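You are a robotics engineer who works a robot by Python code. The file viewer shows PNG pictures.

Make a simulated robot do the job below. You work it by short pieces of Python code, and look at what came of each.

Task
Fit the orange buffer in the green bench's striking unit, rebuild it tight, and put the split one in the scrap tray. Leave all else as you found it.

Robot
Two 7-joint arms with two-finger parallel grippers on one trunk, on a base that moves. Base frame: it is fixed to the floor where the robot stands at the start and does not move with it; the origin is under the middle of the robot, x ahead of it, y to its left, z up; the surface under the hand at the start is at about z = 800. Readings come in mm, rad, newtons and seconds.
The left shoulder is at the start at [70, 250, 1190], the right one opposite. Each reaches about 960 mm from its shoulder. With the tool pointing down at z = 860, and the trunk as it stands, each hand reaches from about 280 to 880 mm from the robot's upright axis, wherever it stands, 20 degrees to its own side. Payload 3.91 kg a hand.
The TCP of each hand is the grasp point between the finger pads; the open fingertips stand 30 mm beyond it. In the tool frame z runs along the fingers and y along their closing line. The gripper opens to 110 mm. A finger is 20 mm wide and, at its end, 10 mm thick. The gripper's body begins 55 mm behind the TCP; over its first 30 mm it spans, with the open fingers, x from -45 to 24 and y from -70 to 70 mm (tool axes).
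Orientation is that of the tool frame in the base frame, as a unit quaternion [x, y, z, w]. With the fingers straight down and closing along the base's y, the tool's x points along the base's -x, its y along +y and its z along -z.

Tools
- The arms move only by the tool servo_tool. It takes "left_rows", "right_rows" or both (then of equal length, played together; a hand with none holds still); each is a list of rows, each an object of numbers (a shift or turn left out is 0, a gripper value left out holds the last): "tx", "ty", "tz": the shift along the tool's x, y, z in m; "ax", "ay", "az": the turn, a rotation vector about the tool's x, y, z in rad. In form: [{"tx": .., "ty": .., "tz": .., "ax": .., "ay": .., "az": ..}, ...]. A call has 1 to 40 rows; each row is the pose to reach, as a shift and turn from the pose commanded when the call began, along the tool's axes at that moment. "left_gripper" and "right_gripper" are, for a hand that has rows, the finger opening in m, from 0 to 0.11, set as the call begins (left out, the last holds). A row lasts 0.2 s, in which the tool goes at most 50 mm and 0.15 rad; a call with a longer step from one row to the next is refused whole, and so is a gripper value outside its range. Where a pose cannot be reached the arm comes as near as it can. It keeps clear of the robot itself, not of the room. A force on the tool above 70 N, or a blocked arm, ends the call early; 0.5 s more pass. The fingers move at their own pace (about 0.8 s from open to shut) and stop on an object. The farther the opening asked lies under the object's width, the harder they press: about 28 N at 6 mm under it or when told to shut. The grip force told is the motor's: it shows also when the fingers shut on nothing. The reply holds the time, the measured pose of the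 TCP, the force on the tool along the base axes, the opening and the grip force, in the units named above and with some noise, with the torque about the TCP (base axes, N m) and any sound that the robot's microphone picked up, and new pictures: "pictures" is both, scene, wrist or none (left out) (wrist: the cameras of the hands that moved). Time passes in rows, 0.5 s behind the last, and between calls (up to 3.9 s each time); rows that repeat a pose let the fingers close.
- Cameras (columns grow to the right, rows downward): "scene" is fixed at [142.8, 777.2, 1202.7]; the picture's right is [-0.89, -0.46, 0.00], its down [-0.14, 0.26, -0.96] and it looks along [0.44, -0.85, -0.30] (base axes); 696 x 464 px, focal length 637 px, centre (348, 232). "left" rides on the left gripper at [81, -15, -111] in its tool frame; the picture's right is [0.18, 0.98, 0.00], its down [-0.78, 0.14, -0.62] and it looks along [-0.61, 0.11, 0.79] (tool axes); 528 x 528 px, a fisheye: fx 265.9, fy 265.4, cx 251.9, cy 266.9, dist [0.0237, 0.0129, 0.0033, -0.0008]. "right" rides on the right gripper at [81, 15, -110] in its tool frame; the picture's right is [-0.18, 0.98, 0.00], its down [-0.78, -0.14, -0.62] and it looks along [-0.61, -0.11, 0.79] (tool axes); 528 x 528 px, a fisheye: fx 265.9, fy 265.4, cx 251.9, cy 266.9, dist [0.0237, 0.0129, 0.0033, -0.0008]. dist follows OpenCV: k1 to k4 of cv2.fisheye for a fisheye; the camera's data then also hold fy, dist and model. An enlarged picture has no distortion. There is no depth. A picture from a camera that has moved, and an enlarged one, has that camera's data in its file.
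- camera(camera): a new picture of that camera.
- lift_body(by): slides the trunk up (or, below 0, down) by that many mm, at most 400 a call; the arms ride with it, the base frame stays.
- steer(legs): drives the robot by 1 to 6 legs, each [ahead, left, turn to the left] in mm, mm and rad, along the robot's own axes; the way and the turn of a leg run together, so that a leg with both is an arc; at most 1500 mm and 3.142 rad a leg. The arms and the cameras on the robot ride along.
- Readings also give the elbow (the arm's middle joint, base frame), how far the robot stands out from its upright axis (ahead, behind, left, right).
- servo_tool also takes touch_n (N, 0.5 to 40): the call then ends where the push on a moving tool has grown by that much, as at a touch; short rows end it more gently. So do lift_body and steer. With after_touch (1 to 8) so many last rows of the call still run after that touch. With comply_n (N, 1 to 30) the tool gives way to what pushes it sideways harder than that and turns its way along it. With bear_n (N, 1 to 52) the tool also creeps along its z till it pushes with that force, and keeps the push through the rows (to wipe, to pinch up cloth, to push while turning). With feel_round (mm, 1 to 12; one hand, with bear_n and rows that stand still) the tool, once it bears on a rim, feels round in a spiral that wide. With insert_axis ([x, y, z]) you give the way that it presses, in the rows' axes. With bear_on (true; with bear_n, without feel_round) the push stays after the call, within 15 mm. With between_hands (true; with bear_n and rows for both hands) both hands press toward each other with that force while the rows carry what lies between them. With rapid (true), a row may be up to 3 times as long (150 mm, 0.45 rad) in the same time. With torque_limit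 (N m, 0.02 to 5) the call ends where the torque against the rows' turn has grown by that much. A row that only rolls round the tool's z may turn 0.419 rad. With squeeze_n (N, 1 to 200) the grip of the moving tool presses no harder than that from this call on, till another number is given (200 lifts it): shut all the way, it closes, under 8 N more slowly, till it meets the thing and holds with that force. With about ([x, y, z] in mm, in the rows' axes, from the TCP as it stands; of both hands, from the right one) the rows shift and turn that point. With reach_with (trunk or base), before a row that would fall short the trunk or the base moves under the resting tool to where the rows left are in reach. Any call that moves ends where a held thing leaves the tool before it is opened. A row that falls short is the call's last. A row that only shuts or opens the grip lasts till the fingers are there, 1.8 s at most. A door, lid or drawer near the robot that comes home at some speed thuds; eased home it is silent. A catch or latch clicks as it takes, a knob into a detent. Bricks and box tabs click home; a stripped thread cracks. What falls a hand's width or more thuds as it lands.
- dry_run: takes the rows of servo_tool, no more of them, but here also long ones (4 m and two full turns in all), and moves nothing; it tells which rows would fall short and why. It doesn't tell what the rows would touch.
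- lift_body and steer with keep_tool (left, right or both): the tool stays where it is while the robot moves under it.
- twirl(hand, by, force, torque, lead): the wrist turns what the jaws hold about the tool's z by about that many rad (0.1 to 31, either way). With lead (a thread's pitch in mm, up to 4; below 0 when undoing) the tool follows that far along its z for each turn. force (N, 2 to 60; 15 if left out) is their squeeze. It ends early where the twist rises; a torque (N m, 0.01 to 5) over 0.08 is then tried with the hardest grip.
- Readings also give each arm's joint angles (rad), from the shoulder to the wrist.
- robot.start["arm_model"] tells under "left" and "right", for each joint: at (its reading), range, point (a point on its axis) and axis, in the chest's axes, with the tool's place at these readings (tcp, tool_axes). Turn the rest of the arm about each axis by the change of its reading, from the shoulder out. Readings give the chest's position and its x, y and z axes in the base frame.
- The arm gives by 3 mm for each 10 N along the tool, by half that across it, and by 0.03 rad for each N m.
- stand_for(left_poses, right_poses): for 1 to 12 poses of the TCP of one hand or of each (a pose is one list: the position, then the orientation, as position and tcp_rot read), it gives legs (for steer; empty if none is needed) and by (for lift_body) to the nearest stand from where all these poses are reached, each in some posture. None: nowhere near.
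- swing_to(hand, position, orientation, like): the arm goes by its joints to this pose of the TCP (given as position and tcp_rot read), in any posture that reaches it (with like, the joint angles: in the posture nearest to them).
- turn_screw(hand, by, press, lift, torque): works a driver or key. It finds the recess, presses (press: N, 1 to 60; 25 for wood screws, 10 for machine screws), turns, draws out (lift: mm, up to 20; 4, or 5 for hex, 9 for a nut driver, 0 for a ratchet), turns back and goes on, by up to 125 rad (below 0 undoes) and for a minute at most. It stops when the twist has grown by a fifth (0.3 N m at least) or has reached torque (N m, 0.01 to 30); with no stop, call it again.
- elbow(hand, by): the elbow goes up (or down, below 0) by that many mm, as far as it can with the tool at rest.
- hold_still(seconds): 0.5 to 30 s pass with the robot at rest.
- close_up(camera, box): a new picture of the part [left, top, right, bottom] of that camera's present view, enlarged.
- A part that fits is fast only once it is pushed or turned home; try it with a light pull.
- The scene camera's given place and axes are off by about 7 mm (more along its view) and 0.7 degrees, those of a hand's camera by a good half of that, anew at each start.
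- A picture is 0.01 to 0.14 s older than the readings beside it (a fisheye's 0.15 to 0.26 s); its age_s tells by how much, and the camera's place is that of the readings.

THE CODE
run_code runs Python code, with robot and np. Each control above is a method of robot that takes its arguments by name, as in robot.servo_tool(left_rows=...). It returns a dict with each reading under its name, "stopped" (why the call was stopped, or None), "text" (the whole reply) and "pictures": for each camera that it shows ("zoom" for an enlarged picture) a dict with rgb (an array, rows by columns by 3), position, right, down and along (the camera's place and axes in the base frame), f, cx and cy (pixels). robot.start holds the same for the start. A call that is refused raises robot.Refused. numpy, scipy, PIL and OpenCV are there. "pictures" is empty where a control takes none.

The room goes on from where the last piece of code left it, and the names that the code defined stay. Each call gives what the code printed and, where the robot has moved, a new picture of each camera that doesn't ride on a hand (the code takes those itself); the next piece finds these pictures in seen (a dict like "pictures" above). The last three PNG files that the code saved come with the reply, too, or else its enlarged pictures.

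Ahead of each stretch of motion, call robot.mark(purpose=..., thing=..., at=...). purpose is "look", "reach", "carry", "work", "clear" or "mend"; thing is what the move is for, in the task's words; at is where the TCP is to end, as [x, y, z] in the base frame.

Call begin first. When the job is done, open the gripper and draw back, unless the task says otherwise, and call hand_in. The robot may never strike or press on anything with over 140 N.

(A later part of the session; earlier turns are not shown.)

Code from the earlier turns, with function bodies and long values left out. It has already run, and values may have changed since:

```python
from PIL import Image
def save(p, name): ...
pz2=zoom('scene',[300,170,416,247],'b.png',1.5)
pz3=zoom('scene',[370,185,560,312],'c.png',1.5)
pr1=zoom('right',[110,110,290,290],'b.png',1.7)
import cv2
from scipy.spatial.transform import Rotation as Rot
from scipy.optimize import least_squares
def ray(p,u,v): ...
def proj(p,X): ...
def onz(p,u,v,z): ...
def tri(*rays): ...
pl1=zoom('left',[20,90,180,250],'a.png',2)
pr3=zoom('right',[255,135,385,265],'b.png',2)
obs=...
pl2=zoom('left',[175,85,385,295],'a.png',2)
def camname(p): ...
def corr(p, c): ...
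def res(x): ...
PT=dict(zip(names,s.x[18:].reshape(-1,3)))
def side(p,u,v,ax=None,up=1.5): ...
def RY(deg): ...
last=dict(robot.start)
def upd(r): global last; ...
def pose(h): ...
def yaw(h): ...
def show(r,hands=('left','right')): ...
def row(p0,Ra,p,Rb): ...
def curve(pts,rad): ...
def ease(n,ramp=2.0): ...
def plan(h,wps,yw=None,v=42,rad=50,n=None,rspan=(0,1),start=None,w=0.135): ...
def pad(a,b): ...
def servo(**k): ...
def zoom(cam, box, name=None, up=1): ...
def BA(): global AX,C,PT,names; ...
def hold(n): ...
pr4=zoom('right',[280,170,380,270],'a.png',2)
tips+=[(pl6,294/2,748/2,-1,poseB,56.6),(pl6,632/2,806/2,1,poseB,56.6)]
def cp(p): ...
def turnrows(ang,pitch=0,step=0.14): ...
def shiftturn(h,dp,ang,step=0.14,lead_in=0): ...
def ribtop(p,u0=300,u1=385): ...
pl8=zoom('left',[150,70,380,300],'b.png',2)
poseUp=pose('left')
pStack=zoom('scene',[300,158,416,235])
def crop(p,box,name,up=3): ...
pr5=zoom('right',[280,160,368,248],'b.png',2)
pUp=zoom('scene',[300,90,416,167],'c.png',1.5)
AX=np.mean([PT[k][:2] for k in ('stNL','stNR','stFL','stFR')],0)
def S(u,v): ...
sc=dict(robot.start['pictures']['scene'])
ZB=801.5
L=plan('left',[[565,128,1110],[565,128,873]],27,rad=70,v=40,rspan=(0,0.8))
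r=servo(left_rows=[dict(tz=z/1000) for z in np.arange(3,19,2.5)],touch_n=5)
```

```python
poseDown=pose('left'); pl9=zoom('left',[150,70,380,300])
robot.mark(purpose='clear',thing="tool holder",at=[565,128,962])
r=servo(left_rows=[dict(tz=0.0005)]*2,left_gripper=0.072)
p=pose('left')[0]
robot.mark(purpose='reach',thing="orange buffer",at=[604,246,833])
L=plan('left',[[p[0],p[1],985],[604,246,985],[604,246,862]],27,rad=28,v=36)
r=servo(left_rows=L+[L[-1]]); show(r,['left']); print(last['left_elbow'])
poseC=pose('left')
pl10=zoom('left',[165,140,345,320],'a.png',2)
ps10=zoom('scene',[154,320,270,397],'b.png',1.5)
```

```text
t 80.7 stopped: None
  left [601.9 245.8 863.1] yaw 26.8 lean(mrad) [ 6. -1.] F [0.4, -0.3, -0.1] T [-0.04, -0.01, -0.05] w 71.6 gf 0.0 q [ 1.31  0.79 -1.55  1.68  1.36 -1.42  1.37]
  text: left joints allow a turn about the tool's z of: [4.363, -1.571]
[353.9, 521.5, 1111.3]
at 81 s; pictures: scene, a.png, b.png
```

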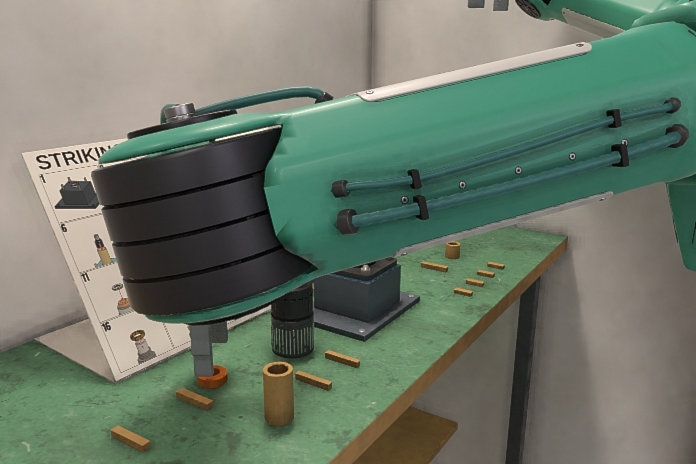

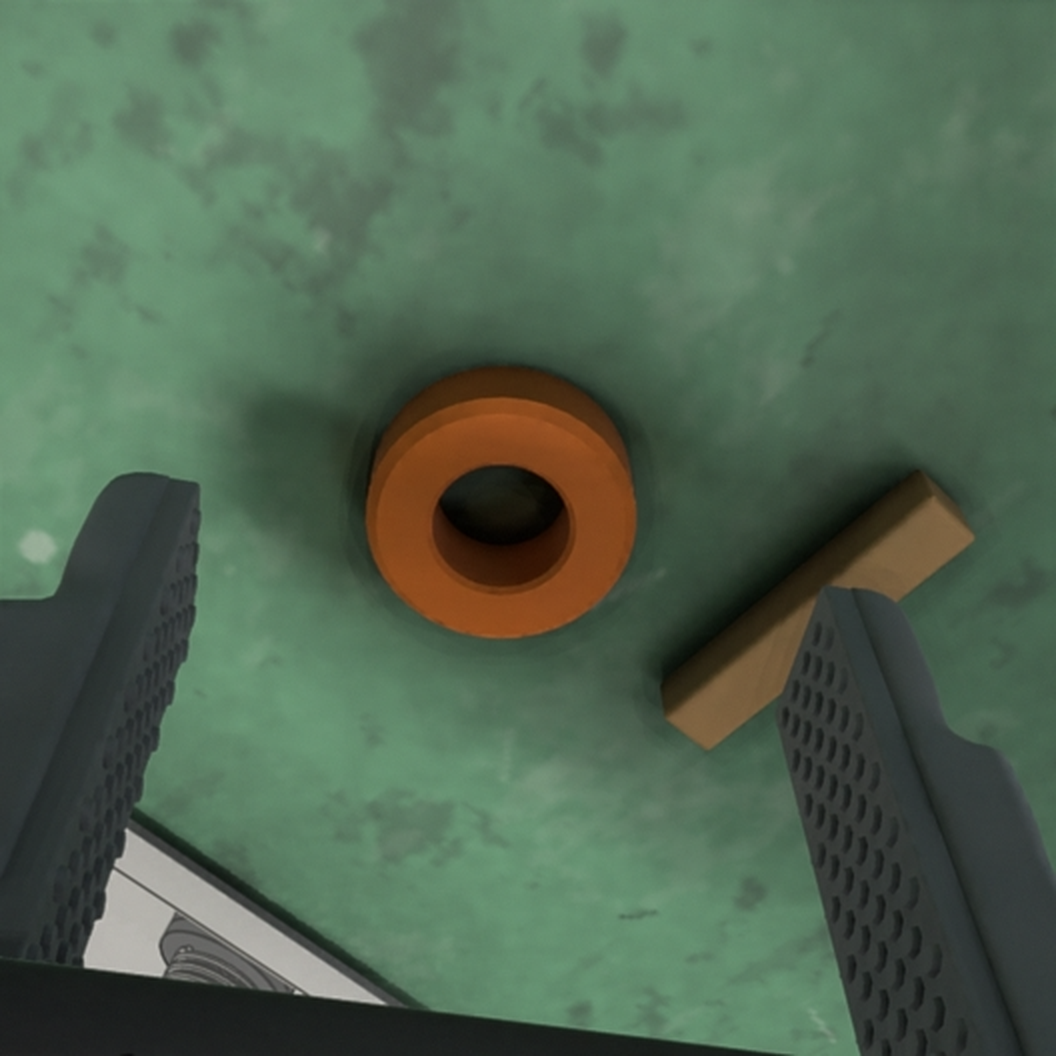

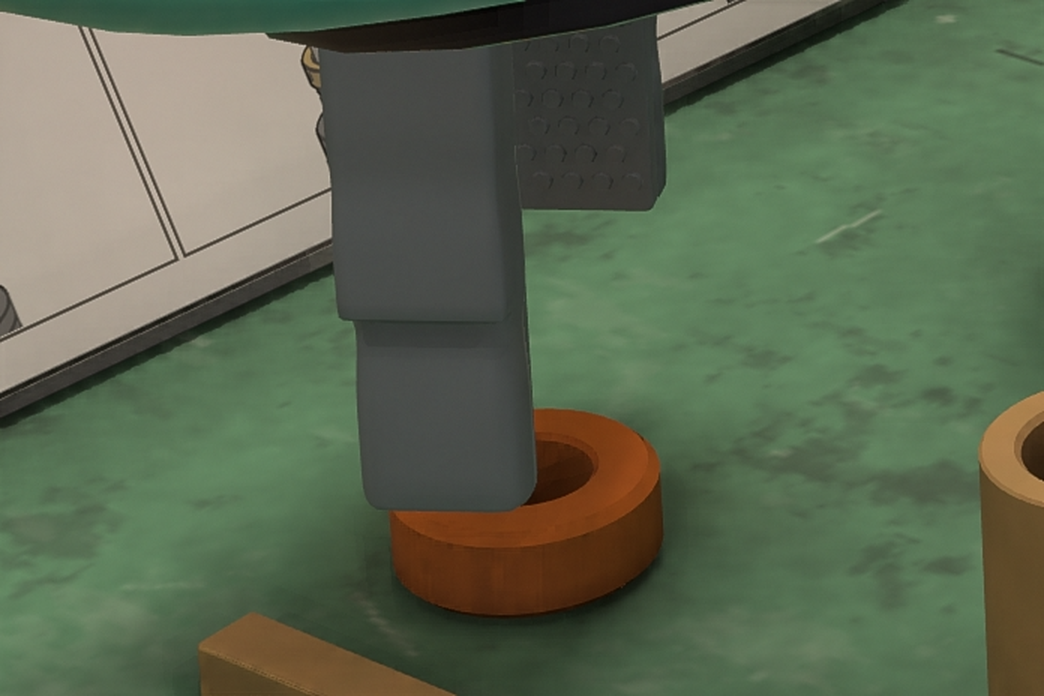

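```python
from scipy.ndimage import map_coordinates, gaussian_filter
def toolcam(p,tp,tR,c=None):
    q=corr(p,np.zeros(6) if c is None else c); Ri=tR.inv()
    q['position']=Ri.apply(q['position']-tp)
    for k in ('right','down','along'): q[k]=Ri.apply(q[k])
    return q
tips+=[(pl10,199/2,482/2,-1,poseC,71.6),(pl10,824/2,587/2,1,poseC,71.6),(pl1,989/2,858/2,-1,(np.array(robot.start['left_position']),Rot.from_quat(robot.start['left_tcp_rot'])),110.1),(pl2,724/2,827/2,1,(np.array(robot.start['left_position']),Rot.from_quat(robot.start['left_tcp_rot'])),110.1)]
def calib(tips,prior=np.zeros(6)):
    def res(x):
        r=[]
        for p,u,v,sg,(tp,tR),w in tips:
            o,d=ray(toolcam(p,tp,tR,x[:6]),u,v); r+=list(np.cross(np.array([x[6],sg*(w/2+x[7]),30])-o,d)/0.2)
        r+=[(x[6]-8.7)/0.7,(x[7]-1.2)/0.4]+list((x[:3]-prior[:3])/np.array([2.2,2.2,3.3]))+list((x[3:6]-prior[3:])/0.004)
        return np.array(r)
    s=least_squares(res,np.r_[np.zeros(6),8.7,1.2],x_scale=[1,1,1,.002,.002,.002,1,1]); print(round(s.cost,1),s.x[:3],np.degrees(s.x[3:6]),s.x[6:]); return s.x[:6]
CL=calib(tips,np.r_[0,0,0,np.radians([0.25,0,-0.05])])
def circ(c,r,a0=0,a1=360,n=90):
    t=np.radians(np.linspace(a0,a1,n)); return np.array(c,float)+r*np.stack([np.cos(t),np.sin(t),0*t],1)
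def overlay(q,circs,name,up=2,box=None,pts=()):
    im=cv2.resize(q['rgb'],None,fx=up,fy=up,interpolation=cv2.INTER_CUBIC).copy()
    for c in circs:
        for u,v in proj(q,circ(*c))*up: cv2.circle(im,(int(u*16),int(v*16)),16,(0,255,255),-1,cv2.LINE_AA,4)
    for P in pts:
        for u,v in np.atleast_2d(P)*up: cv2.circle(im,(int(u*16),int(v*16)),20,(255,0,255),-1,cv2.LINE_AA,4)
    im=Image.fromarray(im)
    if box: im=im.crop([int(b*up) for b in box])
    im.save(name)
def fitpts(q,groups,c0,freez=False):
    # groups: list of (pixels, r, dz); circles share one upright axis
    def res(x):
        c=np.r_[x[:2],x[2] if freez else c0[2]]; out=[]
        for px,r,dz in groups:
            for u,v in px: out.append(np.linalg.norm(onz(q,u,v,c[2]+dz)[:2]-c[:2])-r)
        return np.array(out)
    s=least_squares(res,np.array(c0,float)[:3 if freez else 2],loss='soft_l1',f_scale=0.2)
    return np.r_[s.x[:2],s.x[2] if freez else c0[2]],float(np.median(np.abs(s.fun)))
def edges(q,c,r,a0=0,a1=360,n=40,w=5,sig=1.0):
    img=gaussian_filter(q['rgb'].astype(float),(sig,sig,0))
    P=proj(q,circ(c,r,a0,a1,n)); P2=proj(q,circ(c,r+0.1,a0,a1,n)); N=P2-P; N/=np.linalg.norm(N,axis=1)[:,None]
    ts=np.arange(-w,w+.01,.25); out=[]
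    for p,nn in zip(P,N):
        S_=p+ts[:,None]*nn-0.5
        val=np.stack([map_coordinates(img[...,k],[S_[:,1],S_[:,0]],order=1,mode='nearest') for k in range(3)],1)
        g=np.linalg.norm(np.gradient(val,axis=0),axis=1); i=np.argmax(g)
        out.append(p+ts[i]*nn)
    return np.array(out)
q=toolcam(pl10,*poseC,CL)
c0=onz(q,503/2,524/2,50.0); print(c0)
e1=edges(q,c0+[0,0,1],18,100,260,w=6); 
c,er=fitpts(q,[(e1,18,1),(np.array([[500,397],[420,423],[580,423]])/2,18,1),(np.array([[502,366]])/2,18,12.5)],c0,True); print(c,er)
print(onz(q,502/2,465/2,c[2]),onz(q,504/2,594/2,c[2]),onz(q,433/2,525/2,c[2]),onz(q,575/2,525/2,c[2]))
overlay(q,[(c+[0,0,1],18),(c,9.5),(c+[0,0,12.5],18,-80,80),(c+[0,0,13],9,100,260)],'a.png',3,(150,150,350,350),[e1])
print('base',poseC[0]+poseC[1].apply(c))
```

```text
36.8 [-0.15 -1.56 -8.92] [ 0.34 -0.06 -0.4 ] [8.34 1.86]
[-1.81 -0.03 50.  ]
[-2.34 -0.19 49.52] 0.06398221610557897
[ 6.83 -1.75 49.52] [-12.16   2.01  49.52] [-3.43 -9.22 49.52] [ 0.07  9.38 49.52]
base [604.39 246.65 813.59]
at 81 s; pictures: a.png
```

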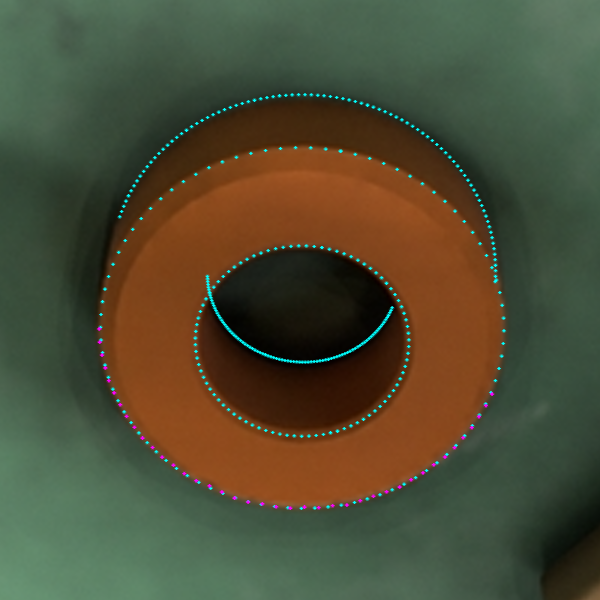

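```python
def lin(d,n,extra=0):
    d=np.array(d,float)/1000
    rows=[dict(tx=float(d[0]*s),ty=float(d[1]*s),tz=float(d[2]*s)) for s in ease(n)]
    return rows+[rows[-1]]*extra
r=servo(left_rows=lin([-2.2,-0.2,27.0],4,1),left_gripper=0.046); show(r,['left'])
poseD=pose('left'); pl11=zoom('left',[165,140,345,320],'a.png',2)
q=toolcam(pl11,*poseD,CL)
def fitring(q,c0,r,a=((100,260),),w=8,freez=True,dz=0):
    c=np.array(c0,float)
    for ww in (w,3):
        E=np.vstack([edges(q,c+[0,0,dz],r,a0,a1,n=int((a1-a0)/4),w=ww) for a0,a1 in a])
        c,er=fitpts(q,[(E,r,dz)],c,freez)
    return c,er,E
c,er,E=fitring(q,[0,0,22.5],18,((115,245),),10,False,1); print(c,er)
overlay(q,[(c+[0,0,1],18),(c,9.5),(c+[0,0,12.5],18,-80,80)],'a.png',3,(110,150,410,450),[E])
ps11=zoom('scene',[154,320,270,397],'b.png',1.5)
```

```text
t 81.9 stopped: None
  left [605.8 247.3 835.9] yaw 26.7 lean(mrad) [ 4. -1.] F [0.0, 1.1, 0.1] T [-0.01, 0.0, 0.02] w 45.9 gf 0.0 q [ 1.28  0.78 -1.56  1.64  1.34 -1.39  1.35]
  text: left joints allow a turn about the tool's z of: [4.363, -1.571]
[ 1.26 -2.1  22.5 ] 0.03037407093037281
at 82 s; pictures: scene, a.png, b.png
```

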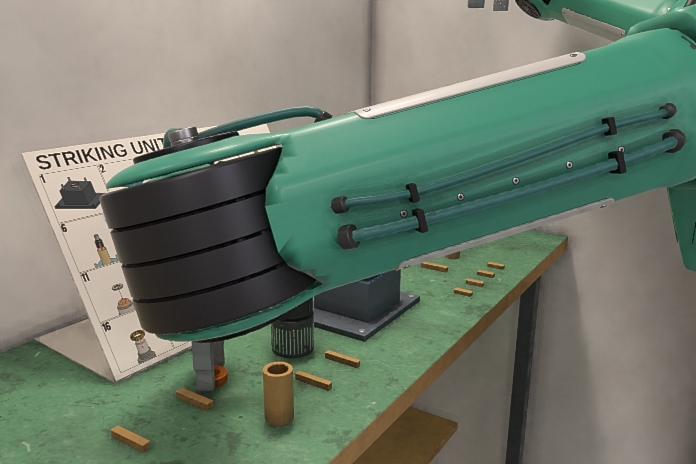

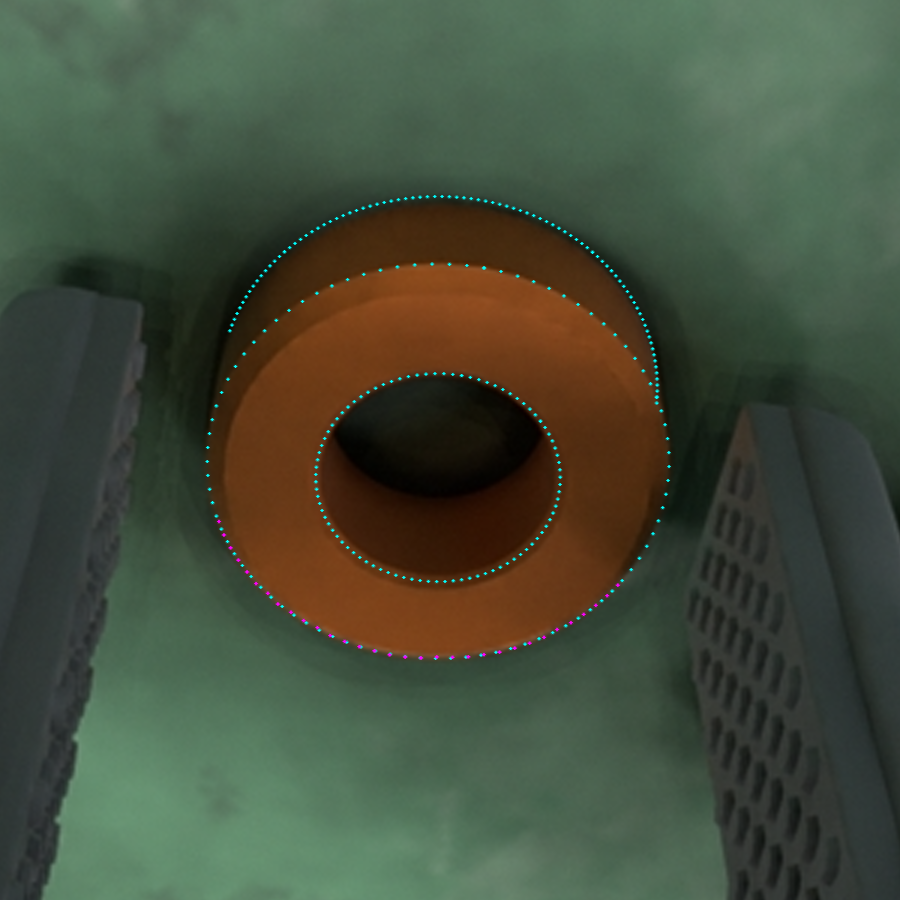

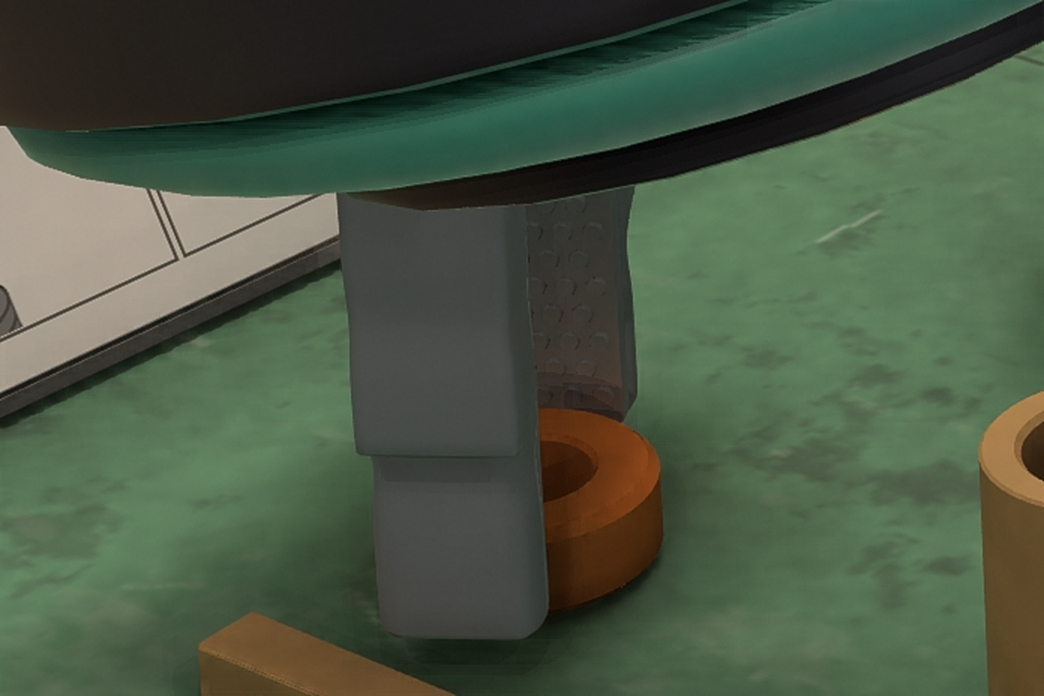

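```python
r=servo(left_rows=hold(2),left_gripper=0.0); show(r,['left'])
p=pose('left')[0]
if 32<last['left_grip_width']<38:
    robot.mark(purpose='carry',thing="orange buffer (left hand), while the right hand reaches for the anvil",at=[560,190,1110])
    L=plan('left',[[p[0],p[1],930],[560,190,1110]],27,rad=70,v=36)
    Rr=plan('right',[[545.3,-23.8,1130],[545.3,-23.8,1066]],27,rad=60,n=len(L),rspan=(0,.85))
    L,Rr=pad(L,Rr+[Rr[-1]])
    print(robot.dry_run(left_rows=L,right_rows=Rr)['text'])
    r=servo(left_rows=L,right_rows=Rr,right_gripper=0.034); show(r); print(last['left_elbow'],last['right_elbow'])
    poseE=pose('right'); poseEL=pose('left')
    pr6=zoom('right',[165,140,345,320],'a.png',2)
    ps12=zoom('scene',[300,130,416,207],'b.png',1.5)
    pl12=zoom('left',[165,140,345,320],'c.png',2)
```

```text
t 82.7 stopped: None
  left [605.8 246.8 836. ] yaw 26.7 lean(mrad) [ 2. -1.] F [0.0, 0.1, 0.2] T [0.01, -0.01, 0.01] w 34.3 gf 28.3 q [ 1.28  0.77 -1.56  1.64  1.34 -1.39  1.35]
  text: left joints allow a turn about the tool's z of: [4.363, -1.571]
every row is in reach
t 85.9 stopped: None
  left [ 560.7  190.2 1108.3] yaw 27.2 lean(mrad) [ 4. -1.] F [-0.1, 0.6, -1.5] T [-0.02, 0.01, -0.01] w 34.3 gf 28.3 q [ 1.67  0.73 -1.38  1.83  1.7  -1.79  1.59]
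  right [ 545.   -22.7 1068.6] yaw 26.8 lean(mrad) [ 4. -1.] F [-0.2, -0.7, 1.2] T [-0.02, 0.01, 0.03] w 34.1 gf 0.1 q [ 1.72  0.38 -1.54  1.75 -1.43  1.63 -2.24]
  text: left joints allow a turn about the tool's z of: [4.538, -1.396] | right joints allow a turn about the tool's z of: [5.76, -0.698]
[377.6, 500.5, 1216.8] [445.2, -381.6, 1237.0]
at 86 s; pictures: scene, a.png, b.png, c.png
```

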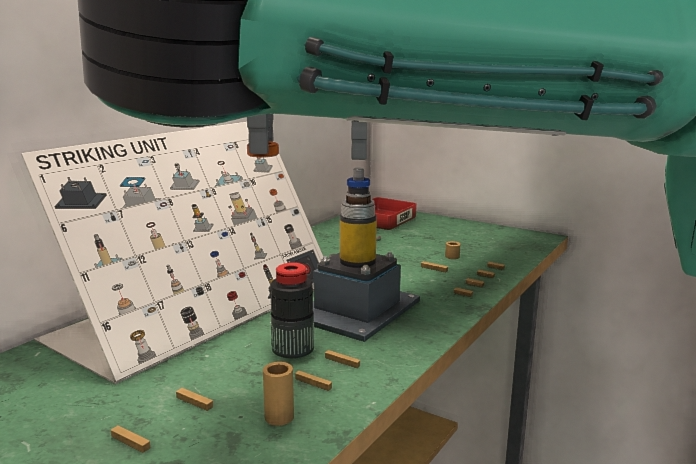

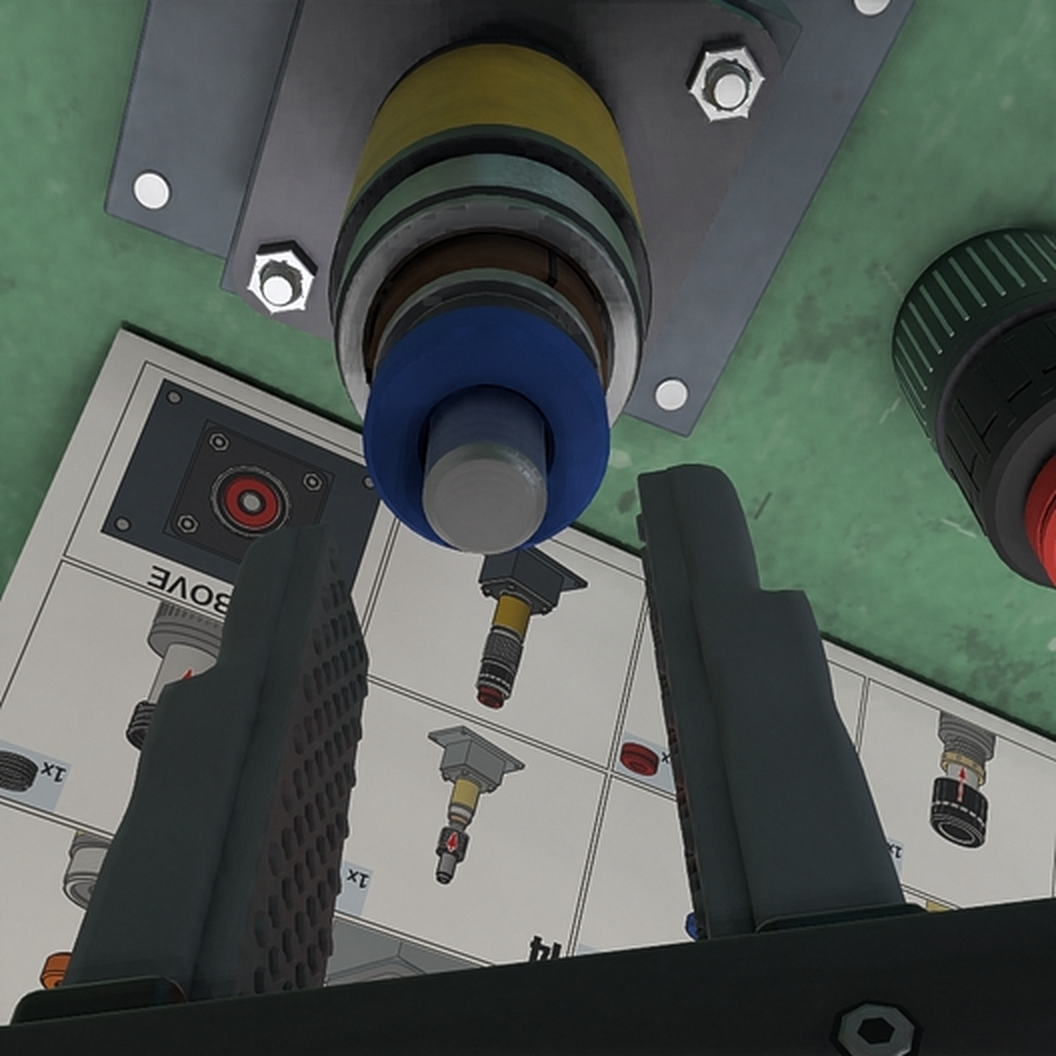

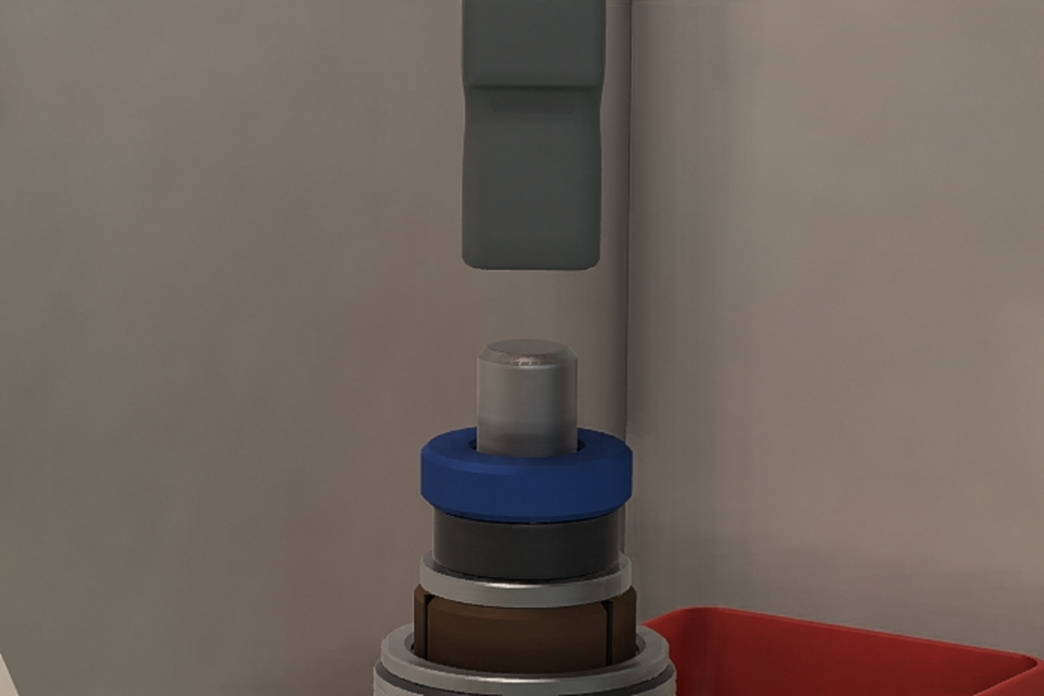

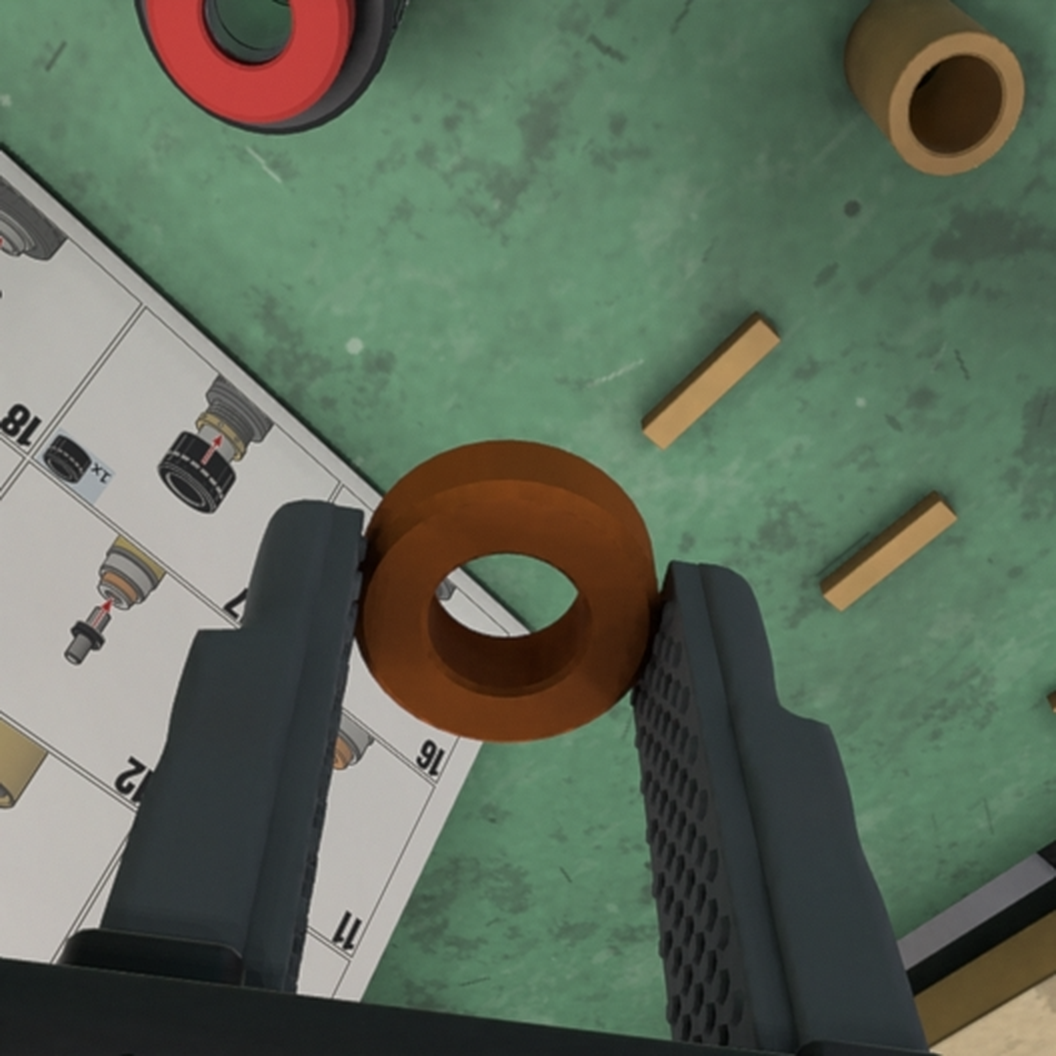

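```python
stR=(np.array(robot.start['right_position']),Rot.from_quat(robot.start['right_tcp_rot']))
tipsR=[(pr6,639/2,476/2,1,poseE,34.1),(pr6,331/2,523/2,-1,poseE,34.1),(pr3,599/2,633/2,1,stR,110.2),(pr1,338/1.7,655/1.7,-1,stR,110.2)]
CR=calib(tipsR,np.r_[0,0,0,np.radians([0.05,0,-0.15])])
q=toolcam(pr6,*poseE,CR)
c,er,E=fitring(q,onz(q,486/2,428/2,63),17,((75,135),(225,285)),6,False); print('blue',c,er)
c2,er,E2=fitring(q,onz(q,485/2,497/2,48),8,((100,260),),5,False); print('anvil',c2,er)
c3,er,E3=fitring(q,[c[0],c[1],118],27,((-75,75),),8,False); print('barrel',c3,er)
overlay(q,[(c,17),(c2,8),(c3,27,-80,80)],'a.png',3,(120,40,380,320),[E,E2,E3])
tp,tR=poseE
fx=tp+tR.apply([0,25,30]); print('tip',side(ps12,531,269,fx[:2]),'anvil top',side(ps12,527,351),'washer bot',side(ps12,420,581),side(ps12,632,581),'washer front',side(ps12,526,608,AX+17*np.array([-.449,.894])),side(ps12,526,589,AX+17*np.array([-.449,.894])))
```

```text
41.5 [ 1.96  0.63 -0.98] [ 0.03 -0.07 -0.25] [8.77 0.69]
blue [ 1.45 -1.95 63.  ] 0.11756736289619418
anvil [ 0.5  -2.14 48.  ] 0.09583895135755283
barrel [  1.05  -1.78 118.  ] 0.20500507169411364
tip (-1.23, 1039.1) anvil top (-0.95, 1021.2) washer bot (16.1, 983.5) (-18.12, 983.7) washer front (-1.14, 983.2) (-1.13, 986.3)
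at 86 s; pictures: a.png
```

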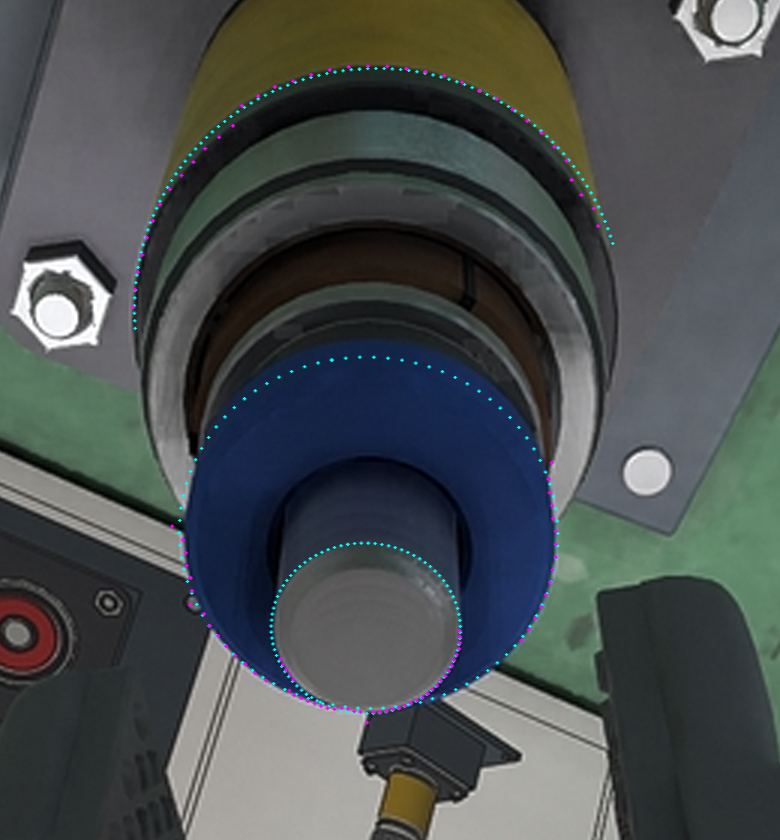

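```python
robot.mark(purpose='reach',thing="washer with the anvil and blue ring on it",at=[546.2,-24.3,1013.4])
Rr=plan('right',[[546.2,-24.3,1013.6]],-63,v=30)
print(len(Rr),robot.dry_run(right_rows=Rr)['text'])
r=servo(right_rows=Rr+[Rr[-1]],right_gripper=0.046); show(r,['right'])
poseF=pose('right')
ps13=zoom('scene',[300,158,416,235]); crop(ps13,(180,20,520,340),'a.png',3)
pr7=zoom('right',[165,140,345,320],'b.png',2)
```

```text
14 every row is in reach
t 89.0 stopped: None
  right [ 546.3  -25.3 1011. ] yaw -62.8 lean(mrad) [-7. -3.] F [0.7, 0.2, -0.5] T [0.02, 0.0, 0.01] w 45.9 gf 0.1 q [ 1.68  0.39 -1.64  1.76 -1.48  1.52 -0.68]
  text: right joints allow a turn about the tool's z of: [3.665, -2.269]
at 89 s; pictures: scene, a.png, b.png
```

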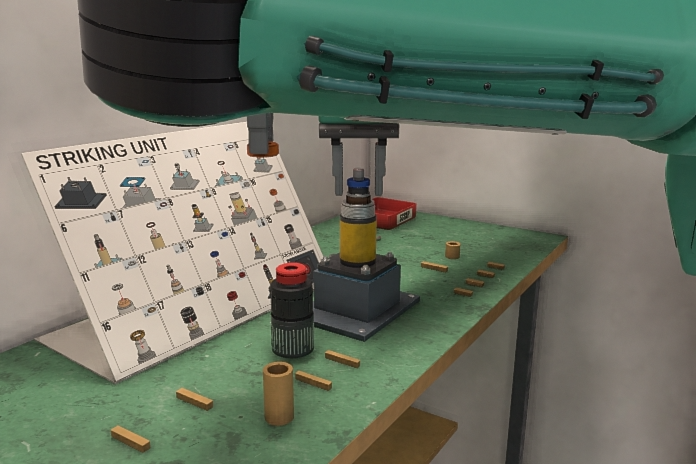

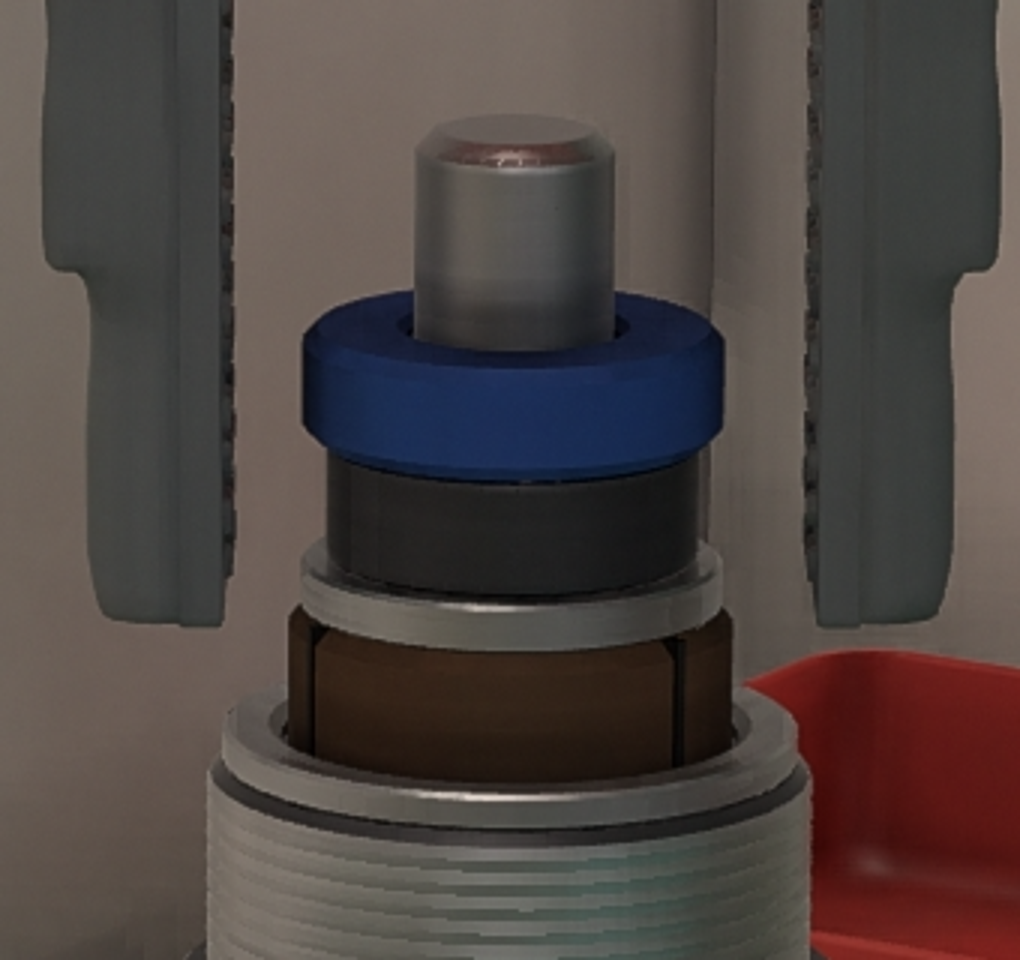

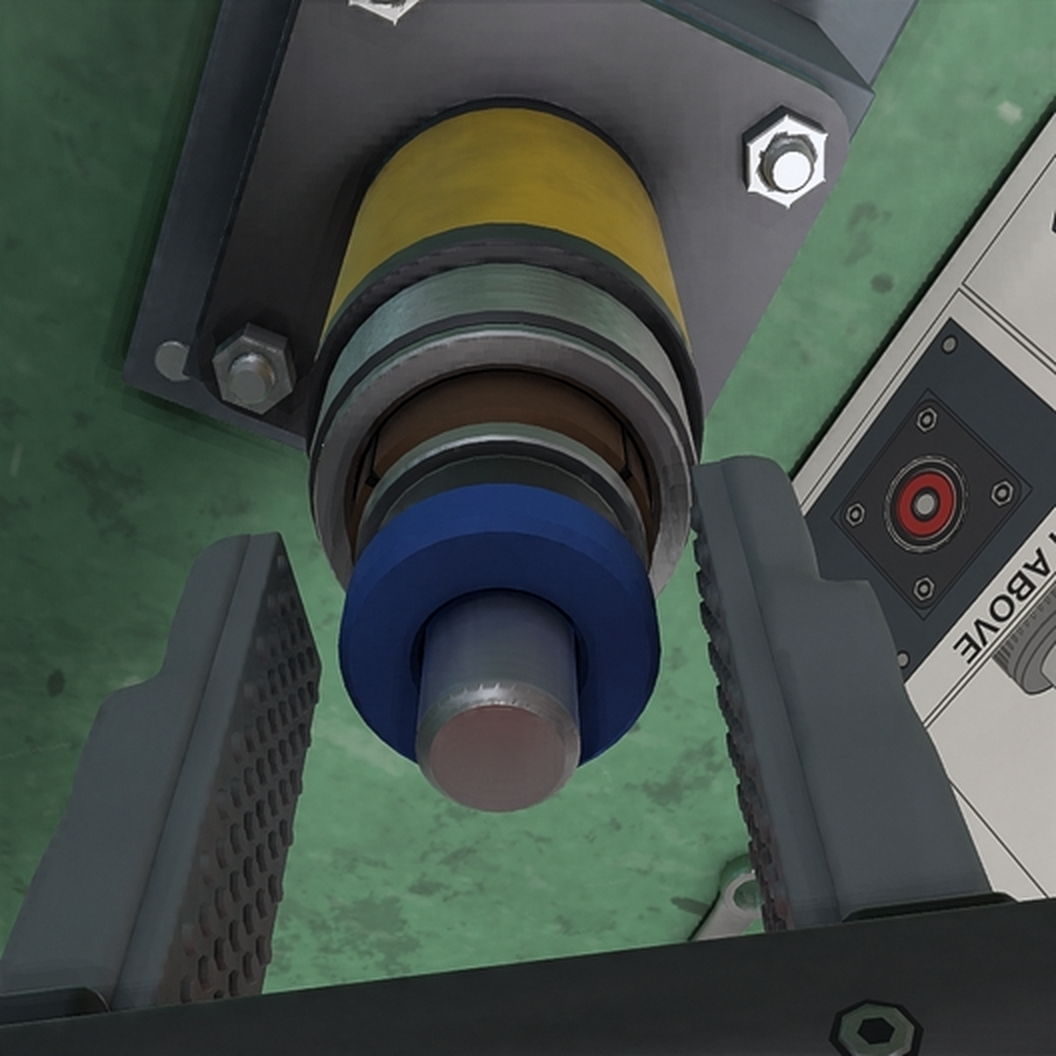

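```python
tipsR=[(pr6,639/2,476/2,1,poseE,34.1),(pr3,599/2,633/2,1,stR,110.2),(pr1,338/1.7,655/1.7,-1,stR,110.2),(pr7,281/2,532/2,-1,poseF,45.9),(pr7,692/2,465/2,1,poseF,45.9)]
CR=calib(tipsR,np.r_[0,0,0,np.radians([0.05,0,-0.15])])
q=toolcam(pr7,*poseF,CR)
c2,er,E2=fitring(q,onz(q,498/2,747/2,-6.6),8,((100,260),),5,False); print('anvil',c2,er)
dx=float(np.clip(c2[0],-2,2)) if abs(c2[0])>0.8 else 0.0
r=servo(right_rows=lin([dx,0.6,-0.3],1,2),right_gripper=0.0); show(r,['right'])
ps14=zoom('scene',[300,158,416,235]); crop(ps14,(180,20,520,340),'a.png',3)
poseG=pose('right'); prG=zoom('right',[165,140,345,320])
if 30<last['right_grip_width']<34.6:
    robot.mark(purpose='carry',thing="washer with the anvil and blue ring on it",at=[498,-329,858])
    r=servo(right_rows=lin([0,0,-8],3,2)); show(r,['right'])
    ps15=zoom('scene',[300,158,416,235]); crop(ps15,(180,0,520,320),'b.png',3)
    pr8=zoom('right',[165,140,345,320],'c.png',2)
```

```text
56.2 [ 3.48  0.16 -1.76] [-0.01 -0.4  -0.14] [8.73 0.98]
anvil [ 0.89 -0.13 -6.6 ] 0.049542783261983026
t 89.7 stopped: None
  right [ 545.4  -25.4 1012.1] yaw -62.8 lean(mrad) [ 2. -1.] F [1.1, -0.1, 0.2] T [-0.05, 0.01, 0.01] w 33.1 gf 28.0 q [ 1.68  0.39 -1.64  1.76 -1.48  1.52 -0.68]
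  text: right joints allow a turn about the tool's z of: [3.665, -2.269]
t 90.8 stopped: None
  right [ 544.7  -24.3 1022.1] yaw -62.8 lean(mrad) [-2.  1.] F [1.0, -0.7, -1.6] T [-0.01, 0.0, 0.02] w 33.1 gf 27.8 q [ 1.69  0.39 -1.63  1.76 -1.47  1.53 -0.68]
  text: right joints allow a turn about the tool's z of: [3.665, -2.269]
at 91 s; pictures: scene, a.png, b.png, c.png
```

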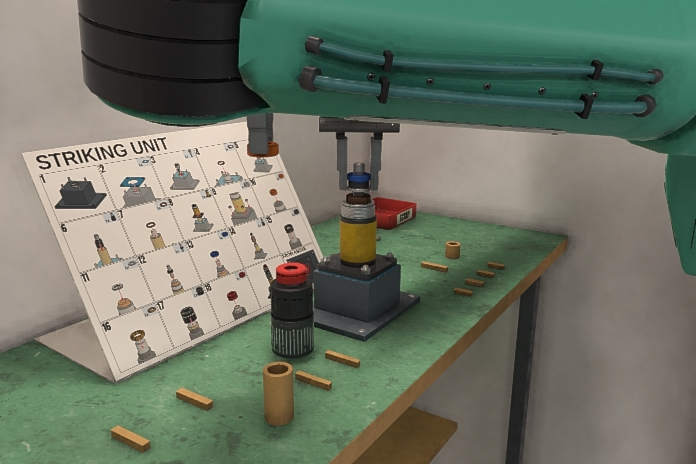

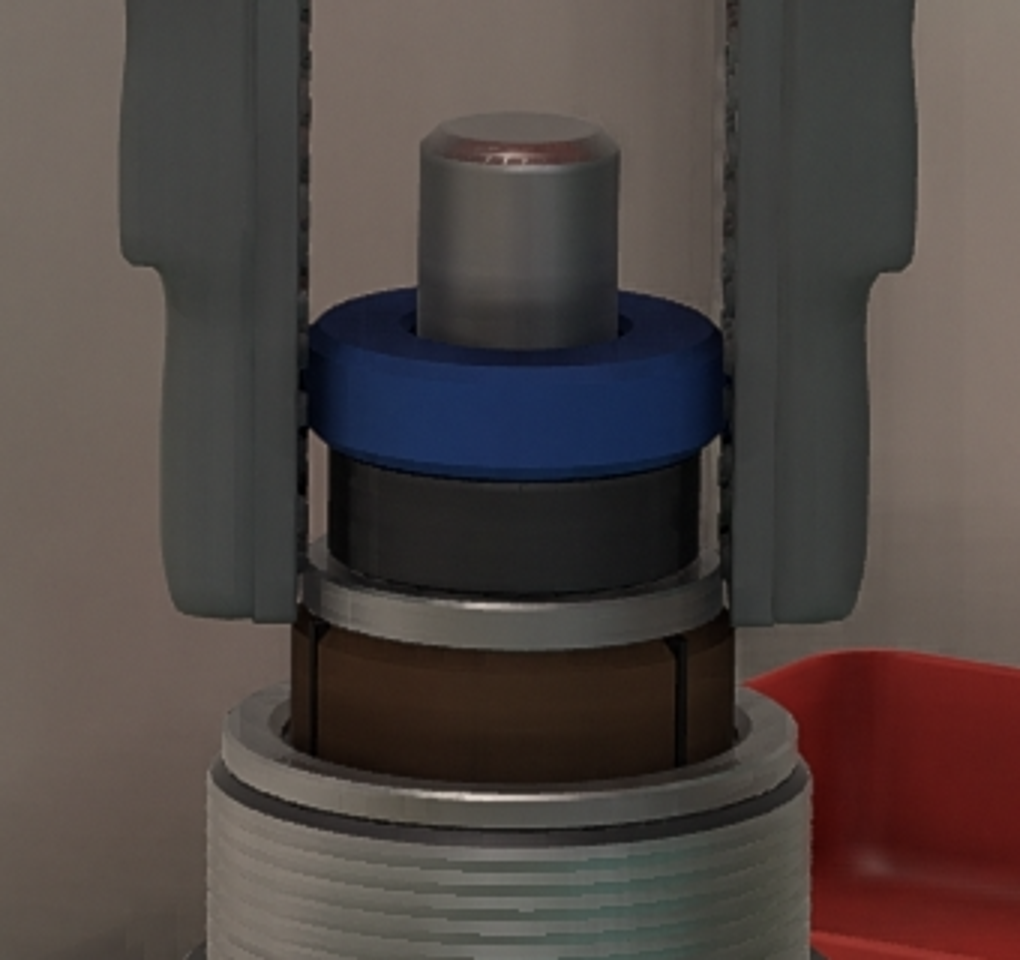

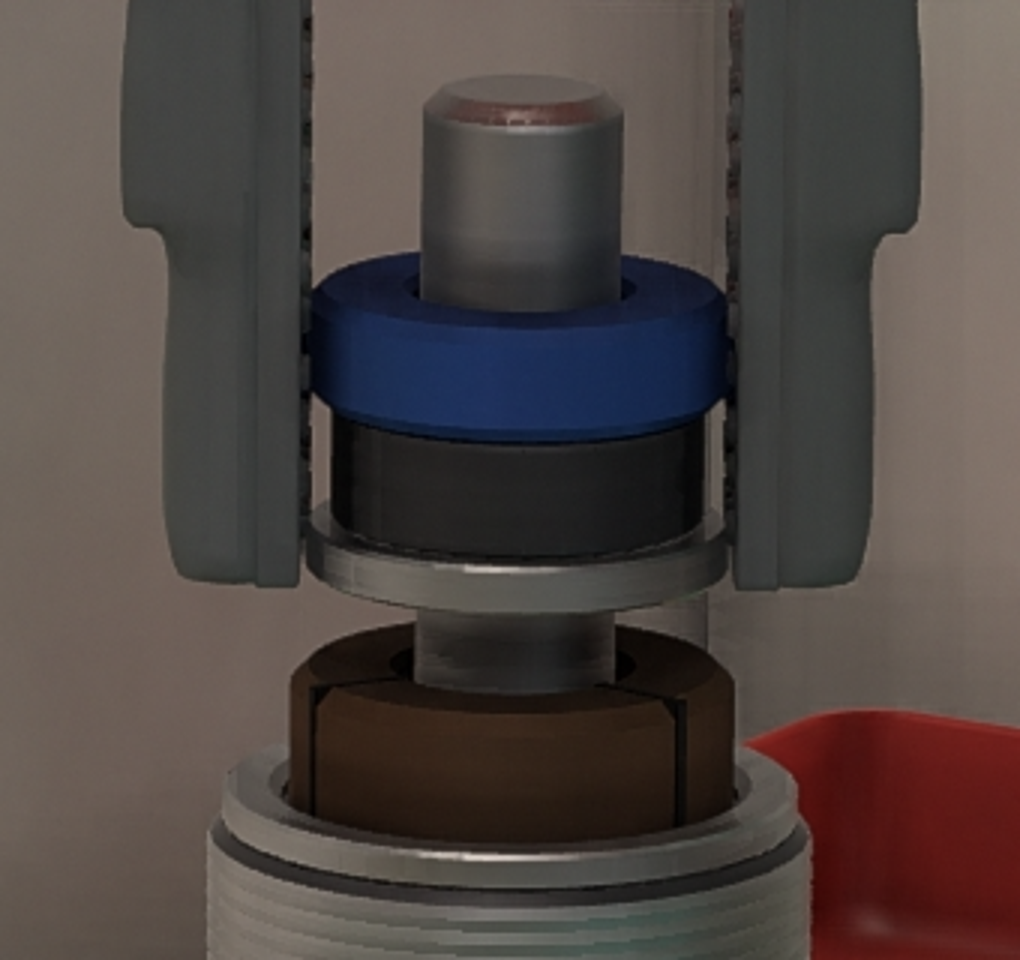

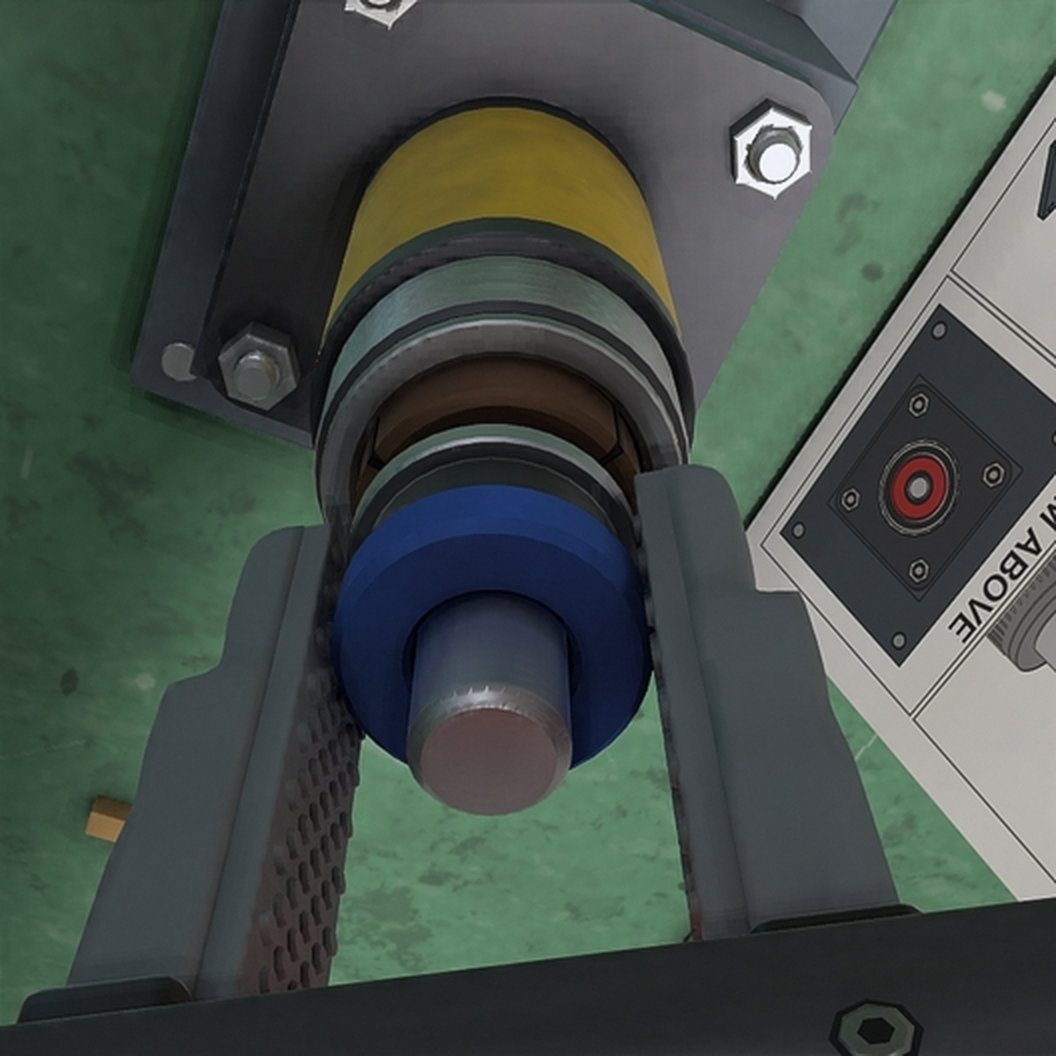

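```python
def curve(pts,rad):
    pts=[np.array(p,float) for p in pts]; out=[pts[0]]
    rads=[rad]*len(pts) if np.isscalar(rad) else [0]+list(rad)
    for i in range(1,len(pts)-1):
        a,b,c=pts[i-1],pts[i],pts[i+1]
        la,lc=np.linalg.norm(b-a),np.linalg.norm(c-b)
        ra=min(rads[i],la*(1 if i==1 else .5)); rc=min(rads[i],lc*(1 if i==len(pts)-2 else .5))
        s=b+(a-b)/la*ra; e=b+(c-b)/lc*rc
        out+=list(np.linspace(out[-1],s,20)[1:])
        out+=[(1-t)**2*s+2*t*(1-t)*b+t*t*e for t in np.linspace(0,1,30)[1:]]
    out+=list(np.linspace(out[-1],pts[-1],20)[1:])
    return np.array(out)
def ease(n,ramp=2.0):
    t=(np.arange(n)+.5); v=np.minimum(1,np.minimum(t/ramp,(n-t)/(ramp+0.5))); s=np.cumsum(v); return s/s[-1]
st=(np.array([545.6,-25.0,1020.0]),RY(-63))
pre=lin([0,0,-22],4)[:-1]
p1=st[0]+[0,0,-pre[-1]['tz']*1000]
body=plan('right',[[545.6,-25,1080],[498,-329,1030],[498,-329,901]],18,rad=[26,90],v=28,rspan=(0.08,0.9),start=(p1,st[1]))
for b in body: b['tz']+=pre[-1]['tz']
Rr=pre+body+[body[-1]]
print(len(Rr),robot.dry_run(right_rows=Rr)['text'])
r=servo(right_rows=Rr); show(r,['right'])
poseH=pose('right')
ps16=zoom('scene',[395,190,511,267],'a.png',1.5)
pr9=zoom('right',[165,120,345,300],'b.png',2)
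```

```text
22 every row is in reach
t 93.8 stopped: stopped in row 13 (right hand): the arm was blocked (forearm on something outside); the commanded pose is now the measured one
  right [ 516.7 -198.7 1050.9] yaw -23.5 lean(mrad) [0. 0.] F [0.4, -0.1, -1.5] T [-0.01, 0.01, -0.02] w 33.1 gf 27.6 q [ 1.71  0.83 -1.56  2.   -1.45  1.63 -1.56]
  text: right joints allow a turn about the tool's z of: [4.538, -1.396] | the right forearm leant on something, up to 24 N | stops so far: 1 | stopped in row 13 (right hand): the arm was blocked (forearm on something outside); the commanded pose is now the measured one
at 94 s; pictures: scene, a.png, b.png
```

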